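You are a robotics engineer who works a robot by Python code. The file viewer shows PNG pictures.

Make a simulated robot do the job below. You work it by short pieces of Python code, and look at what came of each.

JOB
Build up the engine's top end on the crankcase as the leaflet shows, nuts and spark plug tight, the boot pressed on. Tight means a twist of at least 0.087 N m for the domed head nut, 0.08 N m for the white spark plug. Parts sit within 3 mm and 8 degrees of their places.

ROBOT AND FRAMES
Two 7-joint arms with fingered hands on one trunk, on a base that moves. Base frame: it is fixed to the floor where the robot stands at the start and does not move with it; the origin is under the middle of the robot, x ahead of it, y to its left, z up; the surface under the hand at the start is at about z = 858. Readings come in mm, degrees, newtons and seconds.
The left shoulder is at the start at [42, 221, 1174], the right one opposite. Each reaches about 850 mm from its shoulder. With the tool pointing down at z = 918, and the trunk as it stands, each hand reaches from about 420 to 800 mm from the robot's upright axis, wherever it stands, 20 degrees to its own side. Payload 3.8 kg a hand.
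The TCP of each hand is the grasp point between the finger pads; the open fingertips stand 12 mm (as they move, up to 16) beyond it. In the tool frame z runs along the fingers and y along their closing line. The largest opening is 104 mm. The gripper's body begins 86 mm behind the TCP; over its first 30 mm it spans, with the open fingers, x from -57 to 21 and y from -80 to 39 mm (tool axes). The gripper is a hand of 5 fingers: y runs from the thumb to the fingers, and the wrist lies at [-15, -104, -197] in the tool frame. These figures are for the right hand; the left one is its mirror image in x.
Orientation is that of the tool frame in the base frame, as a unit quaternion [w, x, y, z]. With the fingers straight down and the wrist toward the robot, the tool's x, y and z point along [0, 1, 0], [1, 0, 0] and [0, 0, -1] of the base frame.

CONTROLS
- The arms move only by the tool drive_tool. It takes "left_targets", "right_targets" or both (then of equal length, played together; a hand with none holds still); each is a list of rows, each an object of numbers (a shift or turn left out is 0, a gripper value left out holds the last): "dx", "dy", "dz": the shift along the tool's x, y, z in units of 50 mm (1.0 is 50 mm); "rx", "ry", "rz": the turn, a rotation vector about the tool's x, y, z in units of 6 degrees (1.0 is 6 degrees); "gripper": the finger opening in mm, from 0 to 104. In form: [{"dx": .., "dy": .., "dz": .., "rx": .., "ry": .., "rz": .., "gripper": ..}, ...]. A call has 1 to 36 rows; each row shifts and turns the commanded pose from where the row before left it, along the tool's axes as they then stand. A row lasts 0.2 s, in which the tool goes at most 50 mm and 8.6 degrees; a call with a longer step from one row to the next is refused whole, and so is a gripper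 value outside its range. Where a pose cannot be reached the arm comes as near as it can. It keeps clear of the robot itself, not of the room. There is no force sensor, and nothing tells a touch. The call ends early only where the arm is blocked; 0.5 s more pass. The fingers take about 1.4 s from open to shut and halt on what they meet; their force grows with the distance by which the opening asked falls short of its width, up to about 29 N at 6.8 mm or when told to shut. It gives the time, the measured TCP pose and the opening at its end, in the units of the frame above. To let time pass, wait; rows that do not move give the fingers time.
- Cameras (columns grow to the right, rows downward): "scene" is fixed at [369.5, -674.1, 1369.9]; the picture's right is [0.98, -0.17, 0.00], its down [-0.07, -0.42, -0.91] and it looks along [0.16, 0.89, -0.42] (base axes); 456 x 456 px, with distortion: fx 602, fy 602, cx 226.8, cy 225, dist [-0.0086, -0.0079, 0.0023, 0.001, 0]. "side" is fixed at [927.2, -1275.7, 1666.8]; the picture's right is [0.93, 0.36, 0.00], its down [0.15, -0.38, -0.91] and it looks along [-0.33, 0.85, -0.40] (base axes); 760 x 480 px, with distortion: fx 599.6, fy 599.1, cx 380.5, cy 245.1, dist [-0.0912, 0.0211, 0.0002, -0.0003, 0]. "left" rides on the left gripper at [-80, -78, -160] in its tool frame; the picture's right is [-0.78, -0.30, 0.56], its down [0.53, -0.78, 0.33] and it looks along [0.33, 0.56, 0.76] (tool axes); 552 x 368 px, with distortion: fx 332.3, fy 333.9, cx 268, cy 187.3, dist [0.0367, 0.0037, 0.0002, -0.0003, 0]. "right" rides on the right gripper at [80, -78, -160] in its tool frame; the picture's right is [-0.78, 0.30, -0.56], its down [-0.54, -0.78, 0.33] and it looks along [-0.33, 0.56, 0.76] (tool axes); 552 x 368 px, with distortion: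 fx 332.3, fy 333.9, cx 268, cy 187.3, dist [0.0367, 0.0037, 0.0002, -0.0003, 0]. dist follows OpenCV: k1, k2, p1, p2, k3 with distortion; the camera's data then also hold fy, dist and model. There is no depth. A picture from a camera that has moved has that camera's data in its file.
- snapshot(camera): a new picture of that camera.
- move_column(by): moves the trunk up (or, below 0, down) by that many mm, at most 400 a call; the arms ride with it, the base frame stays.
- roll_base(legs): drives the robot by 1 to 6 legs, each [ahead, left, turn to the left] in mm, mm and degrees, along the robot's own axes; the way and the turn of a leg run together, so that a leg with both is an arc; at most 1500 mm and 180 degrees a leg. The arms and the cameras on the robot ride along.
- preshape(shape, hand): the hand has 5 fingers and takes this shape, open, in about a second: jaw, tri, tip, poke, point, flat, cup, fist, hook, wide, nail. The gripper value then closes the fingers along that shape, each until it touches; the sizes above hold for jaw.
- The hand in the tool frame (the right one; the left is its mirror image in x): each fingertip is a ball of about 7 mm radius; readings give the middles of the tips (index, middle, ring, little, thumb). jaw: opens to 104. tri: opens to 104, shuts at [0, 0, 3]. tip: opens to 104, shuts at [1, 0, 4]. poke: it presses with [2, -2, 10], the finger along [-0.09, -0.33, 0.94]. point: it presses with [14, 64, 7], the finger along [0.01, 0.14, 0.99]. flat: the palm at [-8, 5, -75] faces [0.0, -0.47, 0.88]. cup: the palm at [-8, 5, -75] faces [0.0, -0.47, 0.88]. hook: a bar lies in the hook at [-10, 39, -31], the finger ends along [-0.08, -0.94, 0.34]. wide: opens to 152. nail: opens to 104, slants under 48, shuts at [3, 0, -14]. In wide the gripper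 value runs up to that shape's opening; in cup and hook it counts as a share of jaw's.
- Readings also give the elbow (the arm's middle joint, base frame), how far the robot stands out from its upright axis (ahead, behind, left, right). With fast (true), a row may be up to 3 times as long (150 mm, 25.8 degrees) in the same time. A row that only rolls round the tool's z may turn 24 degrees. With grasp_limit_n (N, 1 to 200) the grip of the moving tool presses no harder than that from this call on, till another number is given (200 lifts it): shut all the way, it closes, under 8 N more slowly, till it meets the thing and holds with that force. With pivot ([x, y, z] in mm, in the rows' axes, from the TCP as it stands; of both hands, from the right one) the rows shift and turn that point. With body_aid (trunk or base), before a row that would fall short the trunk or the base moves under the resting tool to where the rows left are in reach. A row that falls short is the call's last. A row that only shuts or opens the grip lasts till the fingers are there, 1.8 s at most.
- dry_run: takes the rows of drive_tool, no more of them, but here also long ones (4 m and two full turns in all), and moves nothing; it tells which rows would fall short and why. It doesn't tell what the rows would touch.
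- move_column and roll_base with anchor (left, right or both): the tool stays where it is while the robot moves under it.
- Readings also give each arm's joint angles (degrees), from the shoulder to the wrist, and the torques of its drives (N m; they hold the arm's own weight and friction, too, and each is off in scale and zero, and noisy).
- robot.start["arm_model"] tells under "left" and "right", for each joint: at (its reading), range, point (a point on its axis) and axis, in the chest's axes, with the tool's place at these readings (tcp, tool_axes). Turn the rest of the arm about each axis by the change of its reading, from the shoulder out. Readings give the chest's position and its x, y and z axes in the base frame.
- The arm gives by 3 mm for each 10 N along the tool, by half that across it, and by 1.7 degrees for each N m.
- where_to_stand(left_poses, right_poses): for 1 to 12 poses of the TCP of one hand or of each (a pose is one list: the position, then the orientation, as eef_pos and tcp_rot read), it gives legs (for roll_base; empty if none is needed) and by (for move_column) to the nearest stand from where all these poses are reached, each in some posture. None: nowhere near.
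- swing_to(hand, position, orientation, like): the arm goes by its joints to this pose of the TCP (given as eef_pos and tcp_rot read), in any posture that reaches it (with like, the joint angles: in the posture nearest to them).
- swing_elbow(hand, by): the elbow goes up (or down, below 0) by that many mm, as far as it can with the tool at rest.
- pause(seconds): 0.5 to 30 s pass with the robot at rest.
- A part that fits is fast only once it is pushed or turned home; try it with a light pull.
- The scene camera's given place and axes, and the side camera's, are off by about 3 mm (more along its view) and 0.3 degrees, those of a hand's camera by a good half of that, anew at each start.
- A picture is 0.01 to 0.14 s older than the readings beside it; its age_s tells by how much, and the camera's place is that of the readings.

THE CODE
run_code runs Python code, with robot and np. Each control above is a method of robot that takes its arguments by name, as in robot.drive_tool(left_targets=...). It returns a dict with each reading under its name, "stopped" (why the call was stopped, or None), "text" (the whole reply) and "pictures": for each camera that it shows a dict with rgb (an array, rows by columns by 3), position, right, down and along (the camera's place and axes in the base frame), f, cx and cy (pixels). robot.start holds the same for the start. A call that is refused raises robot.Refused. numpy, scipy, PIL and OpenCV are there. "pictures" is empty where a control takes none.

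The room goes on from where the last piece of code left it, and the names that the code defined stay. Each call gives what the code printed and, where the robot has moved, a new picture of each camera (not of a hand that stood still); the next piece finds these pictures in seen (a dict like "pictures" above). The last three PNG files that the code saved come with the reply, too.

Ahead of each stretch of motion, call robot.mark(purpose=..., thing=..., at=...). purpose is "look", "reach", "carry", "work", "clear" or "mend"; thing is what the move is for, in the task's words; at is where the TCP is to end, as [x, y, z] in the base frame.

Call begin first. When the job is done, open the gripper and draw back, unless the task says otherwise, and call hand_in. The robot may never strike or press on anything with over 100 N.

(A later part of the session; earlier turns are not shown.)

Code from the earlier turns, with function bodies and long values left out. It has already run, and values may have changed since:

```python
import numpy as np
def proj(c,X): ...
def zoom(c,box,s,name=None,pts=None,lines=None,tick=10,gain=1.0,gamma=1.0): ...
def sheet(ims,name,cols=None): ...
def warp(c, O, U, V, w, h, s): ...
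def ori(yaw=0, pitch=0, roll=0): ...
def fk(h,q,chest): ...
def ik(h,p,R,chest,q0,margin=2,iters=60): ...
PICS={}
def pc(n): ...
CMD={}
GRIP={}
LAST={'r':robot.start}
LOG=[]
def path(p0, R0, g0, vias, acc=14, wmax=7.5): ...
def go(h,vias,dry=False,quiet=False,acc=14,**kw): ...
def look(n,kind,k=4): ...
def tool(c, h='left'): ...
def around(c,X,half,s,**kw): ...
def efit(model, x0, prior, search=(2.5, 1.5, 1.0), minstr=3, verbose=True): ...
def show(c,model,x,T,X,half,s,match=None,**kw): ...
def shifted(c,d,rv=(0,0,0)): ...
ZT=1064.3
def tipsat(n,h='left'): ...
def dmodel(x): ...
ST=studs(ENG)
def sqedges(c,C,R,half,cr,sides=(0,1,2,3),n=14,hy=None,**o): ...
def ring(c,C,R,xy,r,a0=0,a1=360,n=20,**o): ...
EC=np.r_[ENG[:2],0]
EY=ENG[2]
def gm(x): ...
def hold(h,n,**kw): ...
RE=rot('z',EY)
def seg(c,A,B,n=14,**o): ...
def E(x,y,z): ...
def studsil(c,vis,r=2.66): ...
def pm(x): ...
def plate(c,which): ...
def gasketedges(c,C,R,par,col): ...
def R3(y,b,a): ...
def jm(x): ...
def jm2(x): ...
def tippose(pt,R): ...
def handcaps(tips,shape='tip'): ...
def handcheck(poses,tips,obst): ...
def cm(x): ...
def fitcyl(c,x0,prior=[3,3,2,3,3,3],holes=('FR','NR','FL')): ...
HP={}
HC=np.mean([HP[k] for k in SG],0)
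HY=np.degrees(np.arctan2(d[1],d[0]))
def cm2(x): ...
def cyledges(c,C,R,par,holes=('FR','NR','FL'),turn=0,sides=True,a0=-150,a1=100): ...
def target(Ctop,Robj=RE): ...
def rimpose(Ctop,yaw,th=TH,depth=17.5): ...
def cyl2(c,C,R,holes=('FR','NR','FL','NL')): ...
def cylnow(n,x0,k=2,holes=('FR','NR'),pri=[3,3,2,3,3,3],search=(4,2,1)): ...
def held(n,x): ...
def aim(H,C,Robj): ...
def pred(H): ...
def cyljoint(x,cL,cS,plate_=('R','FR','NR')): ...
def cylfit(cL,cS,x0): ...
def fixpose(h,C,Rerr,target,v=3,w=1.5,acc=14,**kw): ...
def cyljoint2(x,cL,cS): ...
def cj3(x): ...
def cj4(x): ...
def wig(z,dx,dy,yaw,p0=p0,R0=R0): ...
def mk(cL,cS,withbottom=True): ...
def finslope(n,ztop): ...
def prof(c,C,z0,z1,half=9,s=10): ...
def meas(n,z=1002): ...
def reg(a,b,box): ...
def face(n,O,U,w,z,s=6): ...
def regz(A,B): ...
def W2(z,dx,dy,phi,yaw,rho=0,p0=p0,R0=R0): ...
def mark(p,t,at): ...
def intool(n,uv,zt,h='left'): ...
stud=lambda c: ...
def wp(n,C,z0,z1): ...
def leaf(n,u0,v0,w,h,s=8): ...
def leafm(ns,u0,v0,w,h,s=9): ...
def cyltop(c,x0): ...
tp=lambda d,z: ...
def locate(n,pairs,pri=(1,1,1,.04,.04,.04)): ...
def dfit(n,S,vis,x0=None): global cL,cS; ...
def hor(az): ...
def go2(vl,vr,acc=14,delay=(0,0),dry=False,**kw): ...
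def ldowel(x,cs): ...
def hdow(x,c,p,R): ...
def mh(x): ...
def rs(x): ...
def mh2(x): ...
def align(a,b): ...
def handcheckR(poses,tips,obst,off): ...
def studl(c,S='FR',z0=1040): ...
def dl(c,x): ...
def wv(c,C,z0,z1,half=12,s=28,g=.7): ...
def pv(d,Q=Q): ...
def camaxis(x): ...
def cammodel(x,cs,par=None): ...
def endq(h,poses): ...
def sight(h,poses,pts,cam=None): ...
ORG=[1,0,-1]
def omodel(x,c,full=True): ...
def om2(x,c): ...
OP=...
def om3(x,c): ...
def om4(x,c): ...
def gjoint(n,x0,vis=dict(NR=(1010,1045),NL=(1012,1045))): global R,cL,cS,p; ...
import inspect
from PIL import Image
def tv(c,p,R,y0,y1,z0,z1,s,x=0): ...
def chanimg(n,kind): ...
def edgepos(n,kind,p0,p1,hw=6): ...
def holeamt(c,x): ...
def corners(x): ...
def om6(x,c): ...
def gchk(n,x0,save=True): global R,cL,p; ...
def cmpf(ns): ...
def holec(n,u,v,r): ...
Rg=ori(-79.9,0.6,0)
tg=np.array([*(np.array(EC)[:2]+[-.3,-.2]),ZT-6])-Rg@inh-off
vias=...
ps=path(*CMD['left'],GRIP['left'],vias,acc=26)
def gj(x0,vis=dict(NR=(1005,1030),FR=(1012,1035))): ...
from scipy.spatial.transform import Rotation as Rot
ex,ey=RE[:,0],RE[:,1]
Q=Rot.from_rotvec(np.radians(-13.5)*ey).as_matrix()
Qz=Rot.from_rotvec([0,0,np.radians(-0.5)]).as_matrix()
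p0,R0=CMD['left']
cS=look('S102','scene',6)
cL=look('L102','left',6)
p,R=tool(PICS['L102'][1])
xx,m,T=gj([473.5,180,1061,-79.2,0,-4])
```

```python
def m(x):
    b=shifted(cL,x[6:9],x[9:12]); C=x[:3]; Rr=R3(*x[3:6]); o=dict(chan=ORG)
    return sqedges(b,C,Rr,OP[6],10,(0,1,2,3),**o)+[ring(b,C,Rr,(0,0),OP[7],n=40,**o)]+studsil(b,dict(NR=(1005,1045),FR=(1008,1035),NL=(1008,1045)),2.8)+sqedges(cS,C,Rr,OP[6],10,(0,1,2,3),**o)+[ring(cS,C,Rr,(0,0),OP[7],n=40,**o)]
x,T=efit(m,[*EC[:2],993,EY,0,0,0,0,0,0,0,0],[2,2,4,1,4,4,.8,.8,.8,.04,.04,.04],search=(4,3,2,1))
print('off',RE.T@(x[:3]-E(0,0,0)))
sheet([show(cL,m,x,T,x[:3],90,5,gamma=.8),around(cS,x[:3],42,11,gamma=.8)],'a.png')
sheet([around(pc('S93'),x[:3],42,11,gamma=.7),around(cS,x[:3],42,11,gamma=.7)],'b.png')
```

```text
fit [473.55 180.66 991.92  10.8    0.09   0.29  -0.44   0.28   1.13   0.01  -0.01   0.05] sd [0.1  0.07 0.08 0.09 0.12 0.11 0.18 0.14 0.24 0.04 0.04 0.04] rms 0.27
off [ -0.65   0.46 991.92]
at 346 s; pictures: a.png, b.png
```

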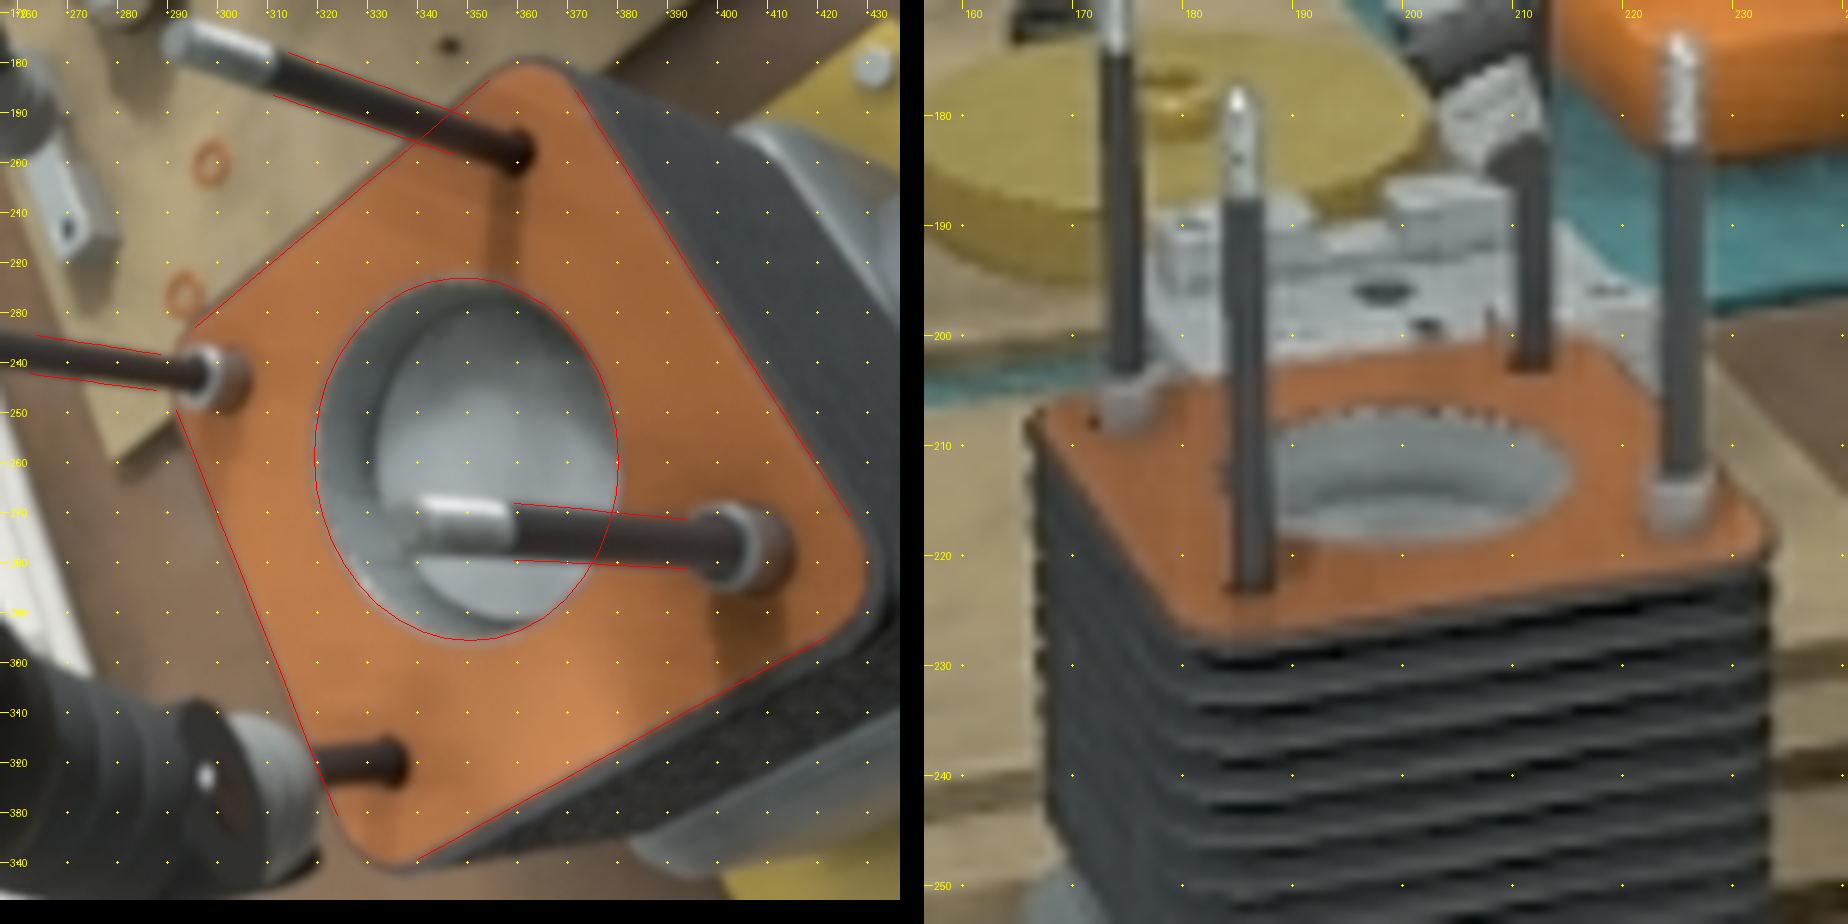

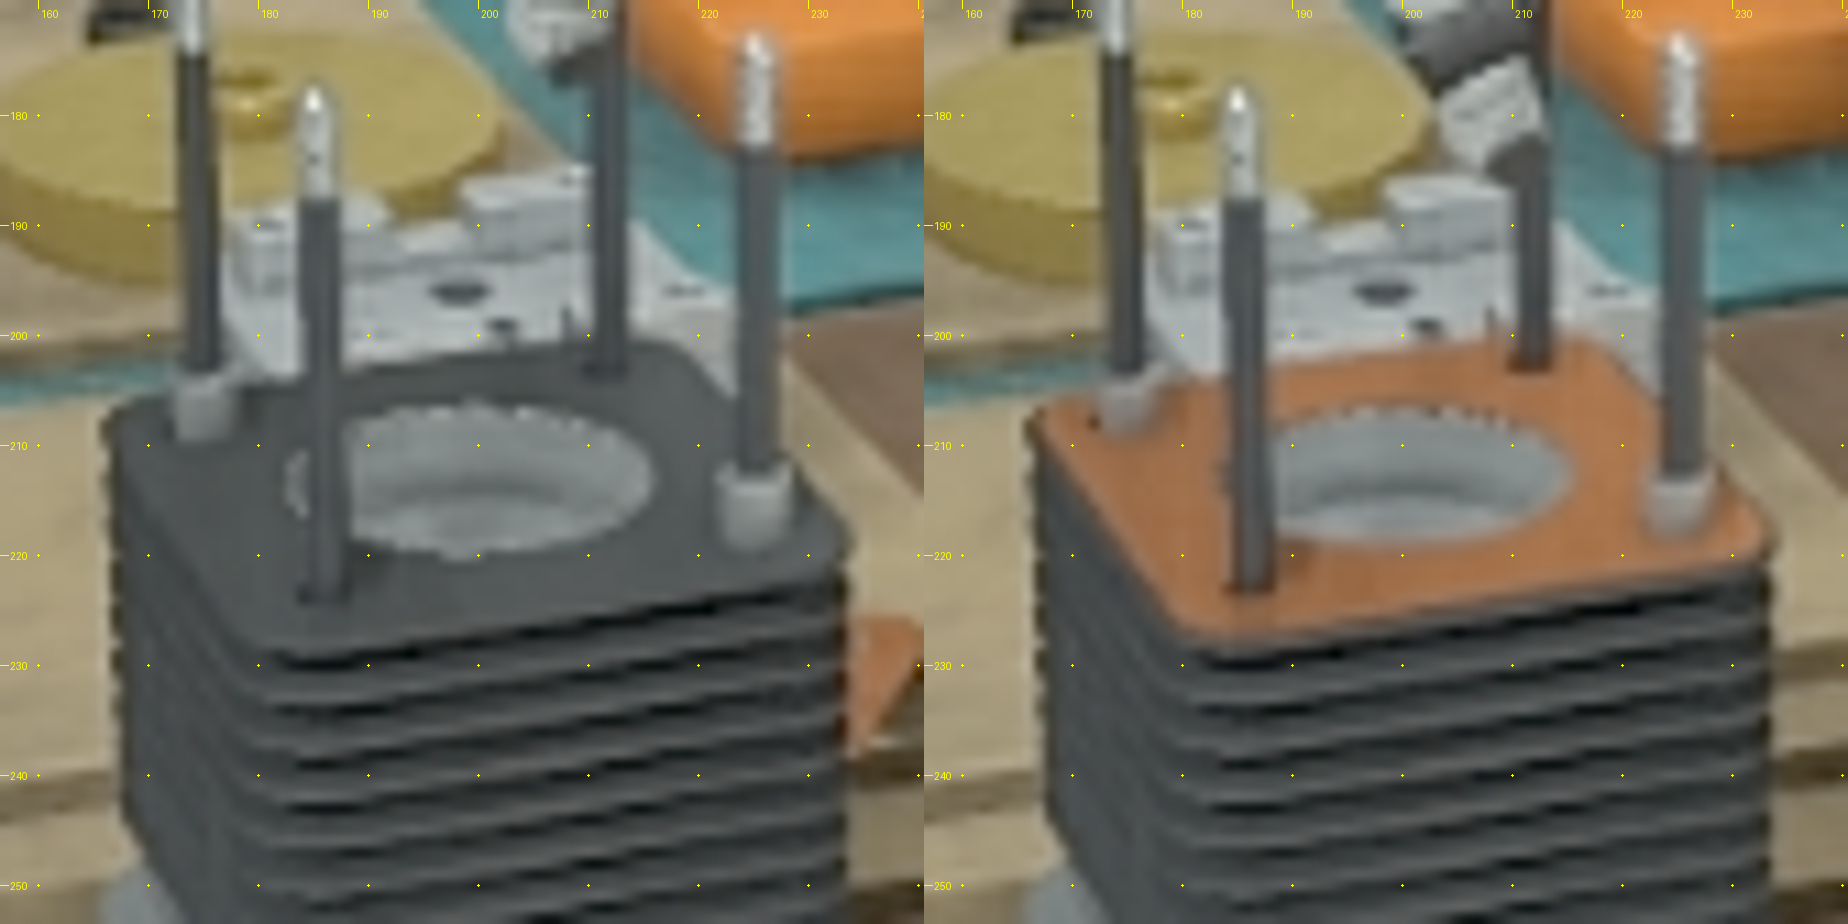

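```python
print(HC,HY,HP)
out=[]
for n in PICS:
    if n[0]=='L':
        c=pc(n); X=np.array([511.9,481.6,892.]); d=(X-c['position'])@c['along']
        if d>50:
            u,v=proj(c,X)
            if 20<u<532 and 20<v<348: out.append((n,round(d),round(u),round(v),c['position'].round().tolist()))
for o in out: print(o)
```

```text
[511.94 481.6  904.33] 11.60103038684013 {'NR': array([487.26, 445.54, 904.27]), 'NL': array([475.53, 505.12, 904.5 ]), 'FR': array([548.12, 457.41, 904.14]), 'FL': array([536.85, 518.33, 904.41]), 'plug': array([484.66, 477.12, 892.06]), 'valveL': array([510.3 , 492.15, 892.5 ])}
('L0', 501, 266, 318, [383.0, 208.0, 1336.0])
('L14', 344, 140, 194, [333.0, 224.0, 1085.0])
('L15', 301, 96, 174, [328.0, 232.0, 1028.0])
('L16', 301, 96, 174, [328.0, 232.0, 1028.0])
('L17', 475, 168, 313, [401.0, 94.0, 1230.0])
('L18', 356, 169, 135, [349.0, 201.0, 1082.0])
('L19', 315, 123, 105, [345.0, 203.0, 1026.0])
('L20', 315, 123, 105, [345.0, 202.0, 1026.0])
('L21', 324, 134, 113, [347.0, 202.0, 1039.0])
('L22', 474, 166, 318, [405.0, 88.0, 1228.0])
('L23', 472, 165, 318, [403.0, 88.0, 1224.0])
('L24', 459, 153, 318, [403.0, 86.0, 1205.0])
('L25', 459, 152, 316, [402.0, 86.0, 1204.0])
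('L26', 527, 180, 117, [490.0, -40.0, 1086.0])
('L27', 519, 175, 117, [495.0, -35.0, 1078.0])
('L28', 325, 233, 196, [317.0, 357.0, 1122.0])
('L29', 289, 200, 177, [316.0, 359.0, 1076.0])
('L30', 291, 200, 175, [314.0, 360.0, 1077.0])
('L31', 301, 213, 183, [316.0, 359.0, 1091.0])
('L39', 281, 193, 257, [384.0, 360.0, 1127.0])
('L40', 239, 160, 281, [388.0, 356.0, 1082.0])
('L41', 238, 159, 278, [386.0, 359.0, 1081.0])
('L42', 243, 165, 276, [386.0, 359.0, 1087.0])
('L43', 243, 165, 276, [386.0, 359.0, 1087.0])
('L44', 255, 175, 272, [387.0, 358.0, 1100.0])
('L45', 255, 175, 272, [387.0, 358.0, 1100.0])
('L46', 268, 178, 173, [441.0, 326.0, 1110.0])
('L47', 462, 237, 204, [467.0, 272.0, 1304.0])
('L48', 510, 157, 274, [514.0, 105.0, 1298.0])
('L49', 508, 166, 278, [511.0, 108.0, 1293.0])
('L50', 510, 168, 278, [510.0, 104.0, 1292.0])
('L51', 501, 163, 280, [513.0, 104.0, 1281.0])
('L52', 465, 142, 285, [510.0, 103.0, 1241.0])
('L53', 424, 115, 294, [511.0, 105.0, 1197.0])
('L54', 394, 91, 304, [511.0, 105.0, 1165.0])
('L55', 395, 92, 304, [509.0, 105.0, 1165.0])
('L56', 397, 92, 303, [509.0, 102.0, 1165.0])
('L57', 393, 89, 306, [507.0, 101.0, 1161.0])
('L58', 388, 83, 306, [510.0, 103.0, 1157.0])
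('L59', 236, 111, 286, [354.0, 315.0, 1033.0])
('L60', 235, 106, 287, [354.0, 313.0, 1031.0])
('L73', 266, 174, 332, [474.0, 262.0, 1091.0])
('L81', 216, 101, 346, [477.0, 262.0, 1029.0])
('L82', 228, 118, 335, [471.0, 262.0, 1040.0])
at 346 s; pictures: none, as the robot has not moved
```

```python
X=np.array([511.9,481.6,885.])
sheet([around(pc('L28'),X,75,6,gamma=1.3),around(pc('L46'),X,90,5,gamma=1.3)],'a.png')
sheet([around(pc('L14'),X,75,6,gamma=1.3),around(pc('L73'),X,90,5,gamma=1.3)],'b.png')
sheet([zoom(pc('L94'),(372,230,552,368),5,gamma=1.4),around(look('D103','side',16),X,24,16,gamma=1.2)],'c.png')
```

```text
at 346 s; pictures: a.png, b.png, c.png
```

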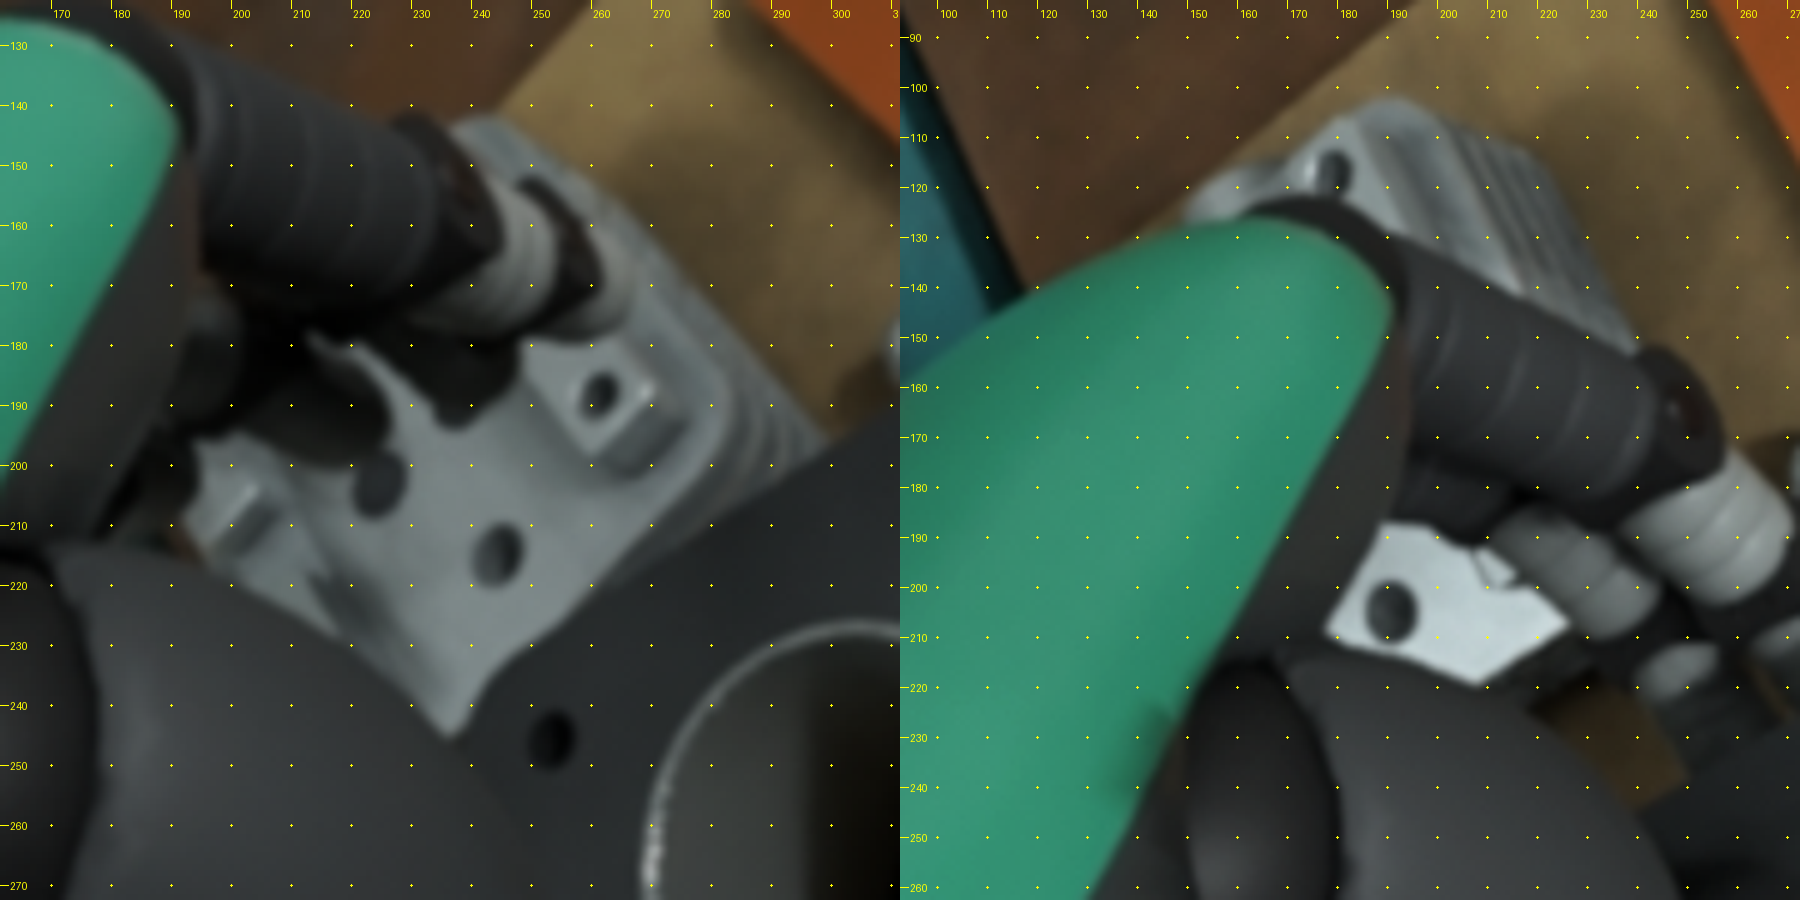

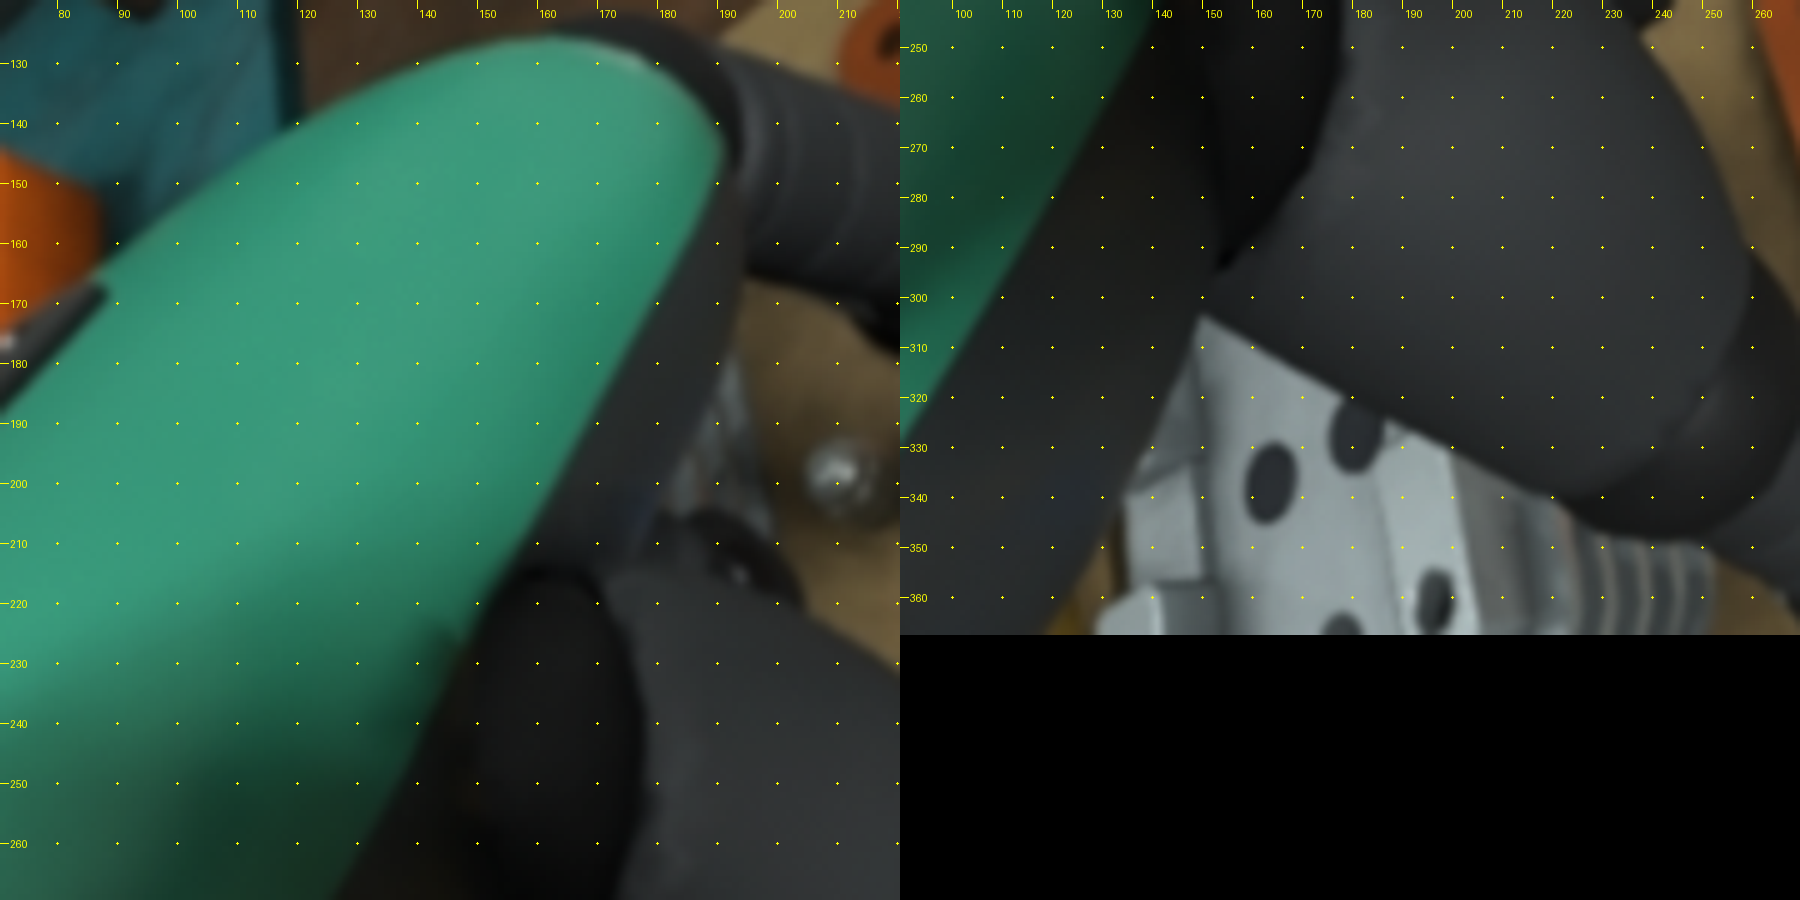

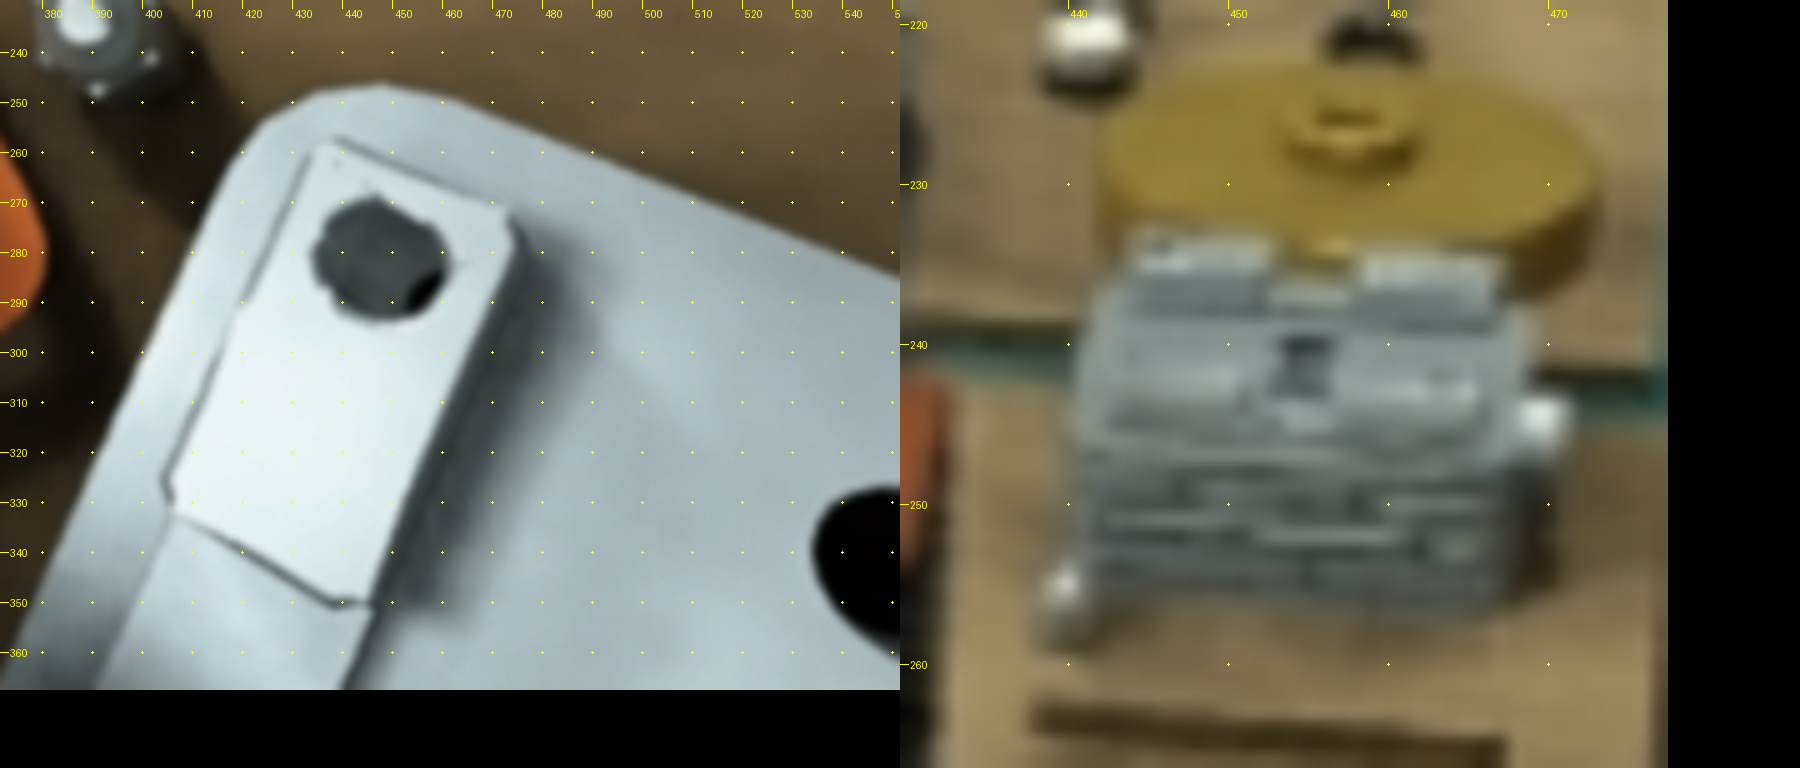

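```python
sheet([zoom(pc(n),(200,110,440,368),2.6,gamma=.6,tick=20) for n in ['L35','L36','L37']],'a.png')
sheet([zoom(pc(n),(200,110,480,368),2.3,gamma=.6,tick=20) for n in ['L46','L48','L51']],'b.png')
for i in range(31,62): print(i,LOG[i][3]['time_s'],LOG[i][1][0][2].round(1),LOG[i][3]['left_joint torques'][:4],LOG[i][3]['left_fingertips'][2:4])
```

```text
31 90.1 962.0 [3.95, -4.0, 5.8, 1.03] [[25.4, -7.0, -55.3], [35.6, -7.5, -62.5]]
32 96.0 916.6 [4.03, -3.62, 6.02, 1.5] [[27.2, 60.2, -0.2], [42.6, 53.6, -16.3]]
33 99.5 916.6 [4.7, -3.59, 6.01, 1.15] [[27.9, 51.2, -0.3], [43.3, 50.9, -15.8]]
34 101.0 931.6 [3.8, -3.94, 6.04, 1.37] [[26.8, 48.0, 0.2], [42.5, 48.4, -14.9]]
35 104.2 938.0 [9.59, -3.35, 6.19, 0.17] [[27.9, 59.2, 0.6], [43.8, 54.4, -16.4]]
36 105.7 910.3 [8.98, -2.92, 5.83, -0.14] [[27.9, 59.2, 0.6], [43.8, 54.4, -16.4]]
37 107.1 910.3 [8.53, -3.3, 5.81, 1.0] [[27.2, 48.6, 0.4], [42.7, 47.0, -14.3]]
38 110.6 910.3 [8.49, -4.04, 5.84, 0.59] [[26.5, 49.0, -0.6], [43.5, 46.3, -13.4]]
39 112.7 916.3 [13.68, -4.31, 8.87, -0.12] [[28.2, 49.1, -0.2], [42.5, 46.4, -13.9]]
40 114.8 926.3 [13.53, -3.82, 8.94, -0.08] [[26.9, 50.1, -0.4], [42.8, 45.0, -12.8]]
41 120.3 1123.2 [11.69, -1.98, 6.03, -1.39] [[26.4, 43.2, 1.3], [41.5, 39.7, -11.4]]
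42 122.8 990.5 [10.18, -3.66, 6.45, -0.09] [[26.4, 43.2, 1.3], [41.5, 39.7, -11.4]]
43 125.0 947.5 [10.09, -2.89, 6.33, 0.02] [[25.1, -5.9, -56.0], [37.9, -7.9, -62.1]]
44 126.7 903.2 [9.51, -2.59, 6.02, -0.23] [[24.5, -7.4, -55.0], [36.4, -7.6, -62.3]]
45 128.1 903.2 [10.69, -2.91, 6.74, 0.44] [[25.2, -6.5, -60.8], [36.3, -8.1, -66.8]]
46 130.8 912.2 [14.04, -3.42, 8.88, -0.31] [[24.7, -3.8, -66.6], [37.2, -5.4, -70.7]]
47 135.8 922.2 [13.62, -3.68, 8.85, 0.04] [[24.7, -3.8, -66.6], [37.2, -5.4, -70.7]]
48 139.9 931.5 [13.45, -2.66, 9.34, 0.21] [[24.7, -3.8, -66.6], [37.2, -5.4, -70.7]]
49 145.4 1125.2 [15.21, -4.56, 8.7, -1.57] [[24.7, -3.8, -66.6], [37.2, -5.4, -70.7]]
50 151.0 1119.2 [18.66, -0.47, 8.67, -2.39] [[24.7, -3.8, -66.6], [37.2, -5.4, -70.7]]
51 152.4 1116.0 [18.44, -0.75, 8.72, -2.4] [[24.7, -3.8, -66.6], [37.2, -5.4, -70.7]]
52 153.3 1114.5 [18.06, -1.06, 8.62, -2.62] [[24.7, -3.8, -66.6], [37.2, -5.4, -70.7]]
53 155.9 1104.5 [18.38, -0.99, 8.64, -2.41] [[24.7, -3.8, -66.6], [37.2, -5.4, -70.7]]
54 158.0 1064.5 [18.1, -1.08, 8.7, -1.99] [[24.7, -3.8, -66.6], [37.2, -5.4, -70.7]]
55 160.7 1018.5 [18.19, -0.92, 8.9, -1.45] [[24.7, -3.8, -66.6], [37.2, -5.4, -70.7]]
56 163.4 982.0 [12.08, -0.71, 5.35, -0.38] [[24.7, -3.8, -66.6], [37.2, -5.4, -70.7]]
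57 167.5 985.0 [14.99, -0.94, 6.53, -1.18] [[24.7, -3.8, -66.6], [37.2, -5.4, -70.7]]
58 169.5 984.2 [14.02, -1.12, 7.27, -0.85] [[24.7, -3.8, -66.6], [37.2, -5.4, -70.7]]
59 172.4 985.0 [18.5, -0.08, 8.97, -1.29] [[24.7, -3.8, -66.6], [37.2, -5.4, -70.7]]
60 173.3 981.6 [17.78, -0.25, 8.96, -1.56] [[24.7, -3.8, -66.6], [37.2, -5.4, -70.7]]
61 175.2 981.6 [13.33, -0.91, 6.19, -0.93] [[24.7, -7.0, -55.9], [36.2, -7.6, -62.3]]
at 346 s; pictures: a.png, b.png
```

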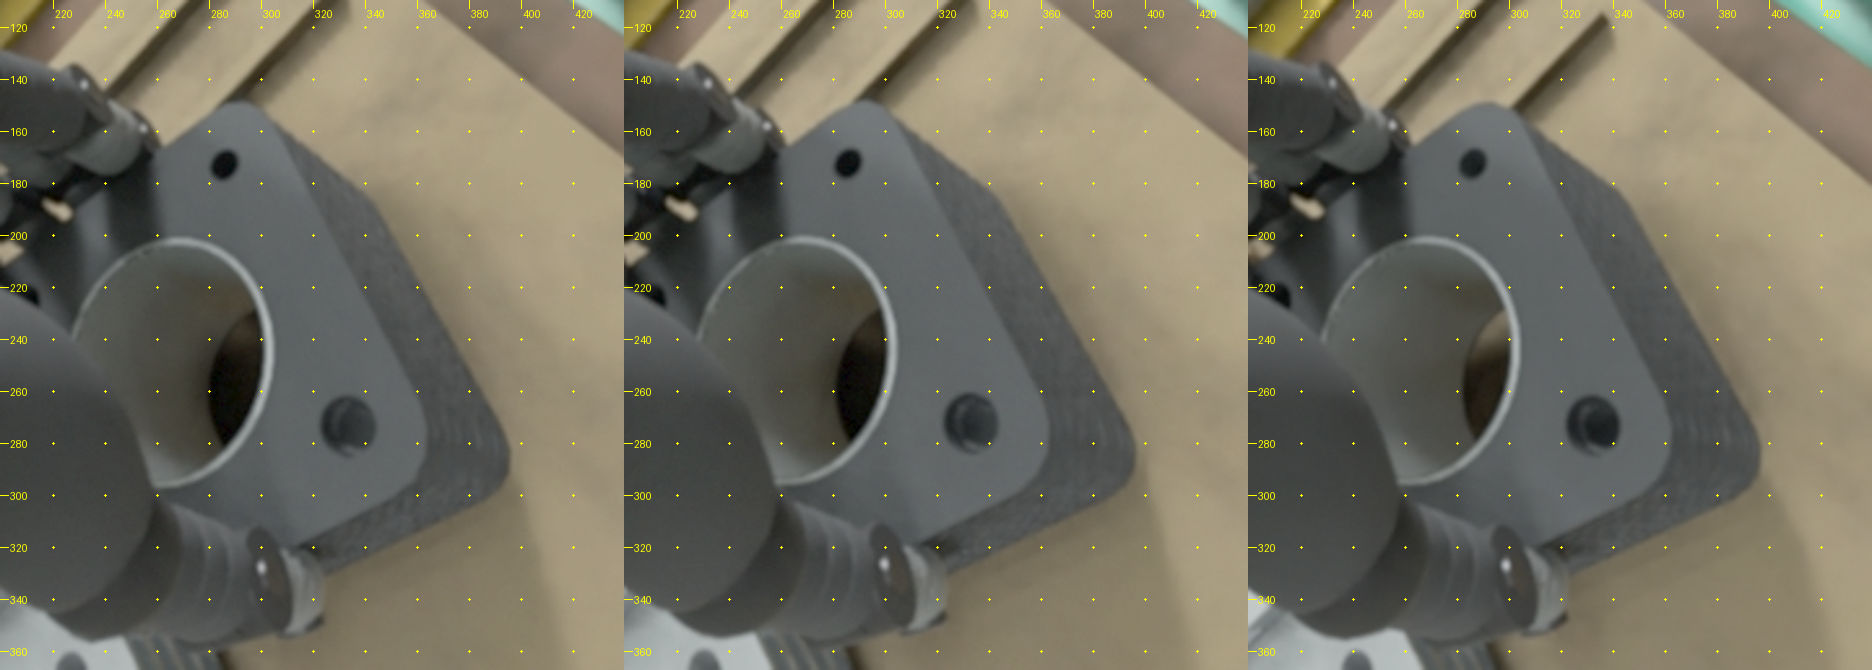

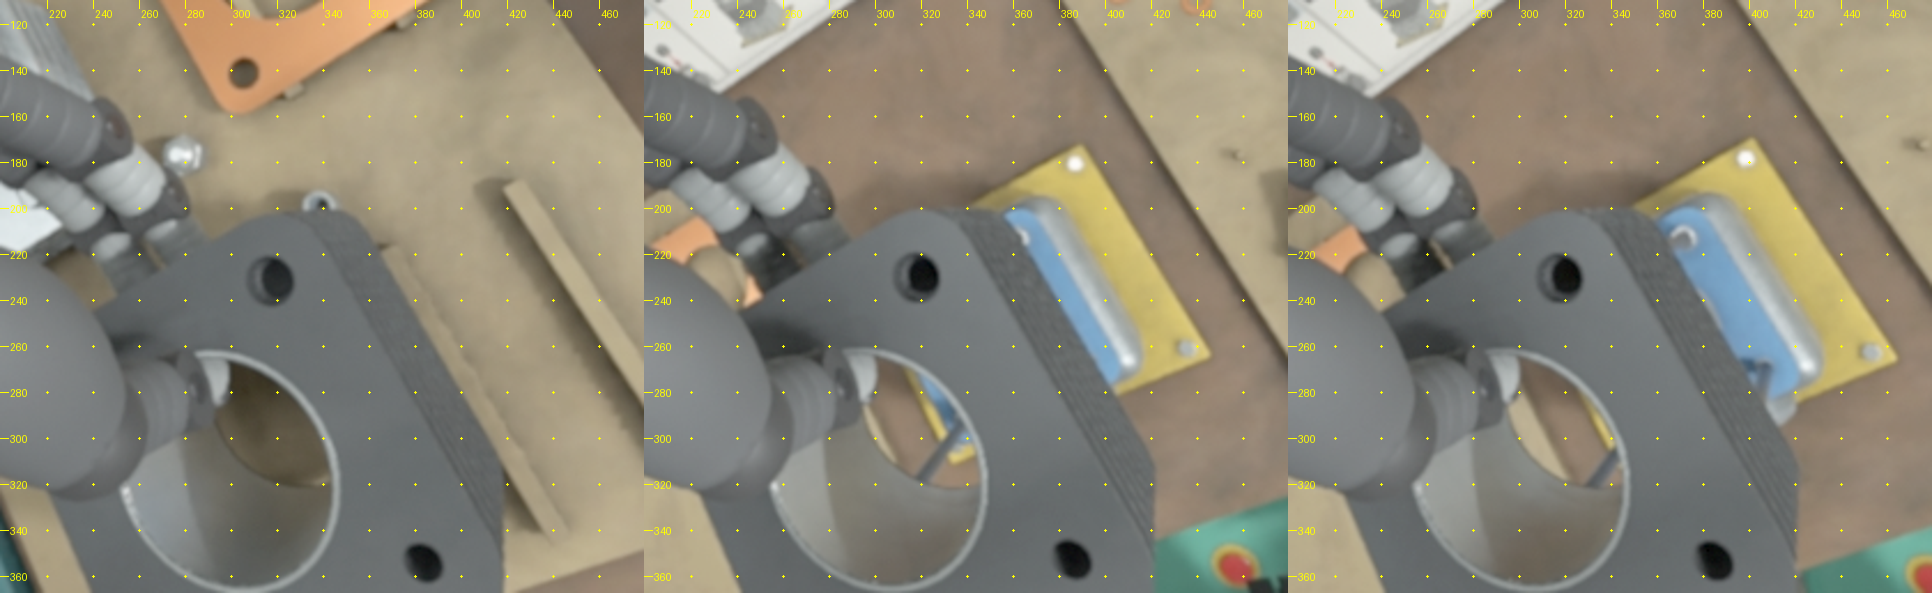

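```python
RH=R3(HY,0,0)
def Hd(x,y,z): return np.array([HC[0],HC[1],0])+RH@[x,y,0]+[0,0,z]
def quat(R):
    q=Rot.from_matrix(R).as_quat(); return [float(q[3]),float(q[0]),float(q[1]),float(q[2])]
def pose(p,R): return [float(v) for v in p]+quat(R)
opts={'A':(0,34.5,-90,18.7),'B':(-11.5,-34.5,-90,-18),'C':(0,-34.5,90,18.7)}
for k,(hx,hy,dy,pt) in opts.items():
    P=[pose(Hd(hx,hy,896),ori(HY+dy,pt,0)),pose(Hd(hx,hy,960),ori(HY+dy,pt,0)),pose(E(hx,hy,1108),ori(EY+dy,pt,0)),pose(E(hx,hy,1030),ori(EY+dy,pt,0))]
    try: print(k,robot.where_to_stand(left_poses=P)['text'])
    except Exception as e: print(k,e)
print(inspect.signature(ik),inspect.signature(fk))
for n in ['L73','L94','L46']:
    pass
c=pc('L73'); O=Hd(-55,-45,910); im=warp(c,O,RH[:,0],np.array([0,0,-1.]),110,60,12); Image.fromarray(np.clip(im,0,255).astype('uint8')).save('a.png')
```

```text
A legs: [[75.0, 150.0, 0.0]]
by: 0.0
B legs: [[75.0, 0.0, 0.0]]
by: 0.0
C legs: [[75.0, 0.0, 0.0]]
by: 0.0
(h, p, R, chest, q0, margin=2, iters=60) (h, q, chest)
at 346 s; pictures: scene, side, a.png
```

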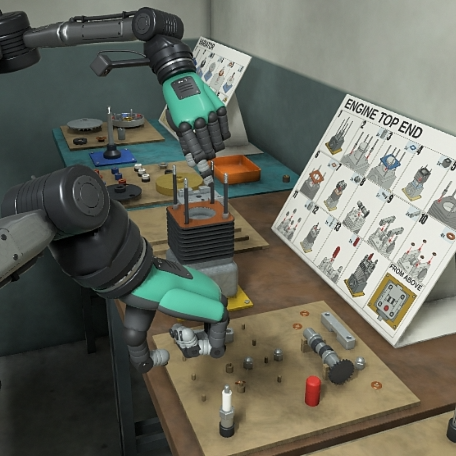

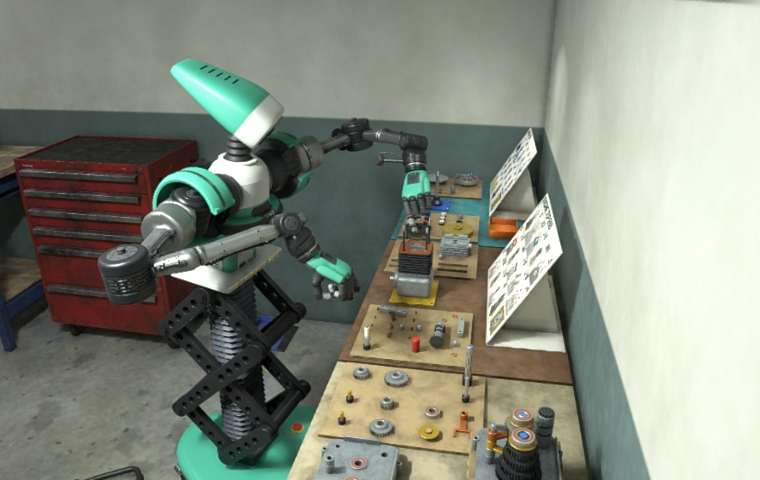

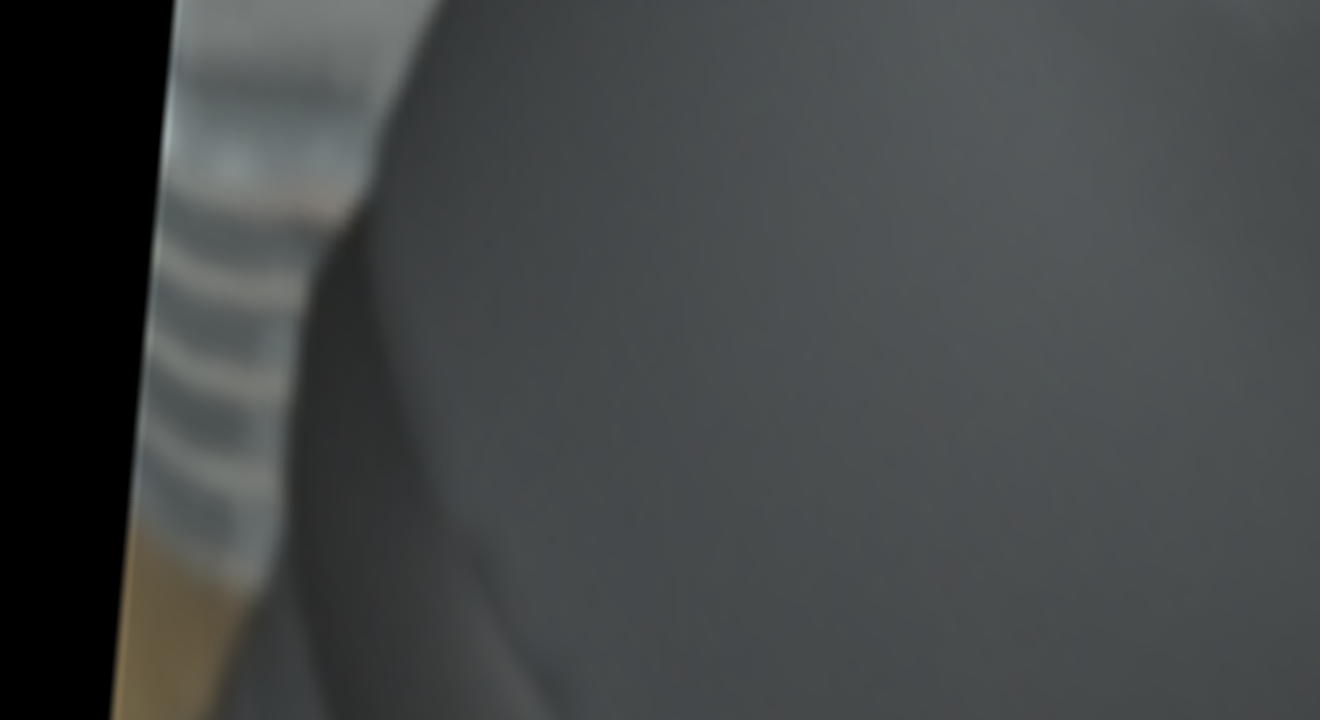

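```python
r=LAST['r']; q0=np.array(r['left_joint angles'])
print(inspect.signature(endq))
ch=(np.array(r['chest position']),np.array(r['chest axes']))
try: print(fk('left',q0,ch))
except Exception as e:
    print('err',e)
    try: print(fk('left',q0,r))
    except Exception as e: print('err',e)
for k,(hx,hy,dy,pt) in opts.items():
    for nm,P,yw in [('pick',Hd(hx,hy,896),HY),('above',E(hx,hy,1108),EY),('seat',E(hx,hy,1030),EY)]:
        Rr=ori(yw+dy,pt,0); W=P+Rr@[15,-104,-197]; print(k,nm,'wrist',W.round(),np.linalg.norm(W-[42,221,1174]).round())
hx,hy,dy,pt=opts['B']
vias=[dict(p=CMD['left'][0]+[0,10,25]),dict(p=np.array([495,330,1080.]),R=ori(HY+dy,pt/2,0)),dict(p=Hd(hx,hy,960),R=ori(HY+dy,pt,0)),dict(p=Hd(hx,hy,896)),dict(p=Hd(hx,hy,1000)),dict(p=Hd(hx,hy-80,1110)),dict(p=E(hx,hy,1110),R=ori(EY+dy,pt,0)),dict(p=E(hx,hy,1030))]
for v in vias: v['v']=49
go('left',vias,dry=True,acc=40)
```

```text
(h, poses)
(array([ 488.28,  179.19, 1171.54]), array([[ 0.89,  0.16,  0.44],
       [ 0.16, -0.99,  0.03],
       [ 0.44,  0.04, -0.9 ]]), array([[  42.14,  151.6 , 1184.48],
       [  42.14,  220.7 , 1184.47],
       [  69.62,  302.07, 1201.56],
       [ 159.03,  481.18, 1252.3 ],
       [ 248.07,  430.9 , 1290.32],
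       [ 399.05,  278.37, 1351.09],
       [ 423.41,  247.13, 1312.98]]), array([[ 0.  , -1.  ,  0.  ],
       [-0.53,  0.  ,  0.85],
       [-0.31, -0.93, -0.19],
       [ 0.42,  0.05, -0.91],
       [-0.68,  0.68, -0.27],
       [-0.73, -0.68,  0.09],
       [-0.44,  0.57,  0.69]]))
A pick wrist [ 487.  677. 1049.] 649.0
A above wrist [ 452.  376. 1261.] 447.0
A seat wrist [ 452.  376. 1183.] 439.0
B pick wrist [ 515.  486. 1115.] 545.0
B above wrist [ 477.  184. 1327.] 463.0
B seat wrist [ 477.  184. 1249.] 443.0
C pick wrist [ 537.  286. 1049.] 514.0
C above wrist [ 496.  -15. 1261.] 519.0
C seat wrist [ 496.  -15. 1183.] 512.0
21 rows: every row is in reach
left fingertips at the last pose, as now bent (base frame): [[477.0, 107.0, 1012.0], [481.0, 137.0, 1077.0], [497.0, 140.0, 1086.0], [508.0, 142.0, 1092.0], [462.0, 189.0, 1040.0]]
at 346 s; pictures: scene, side
```

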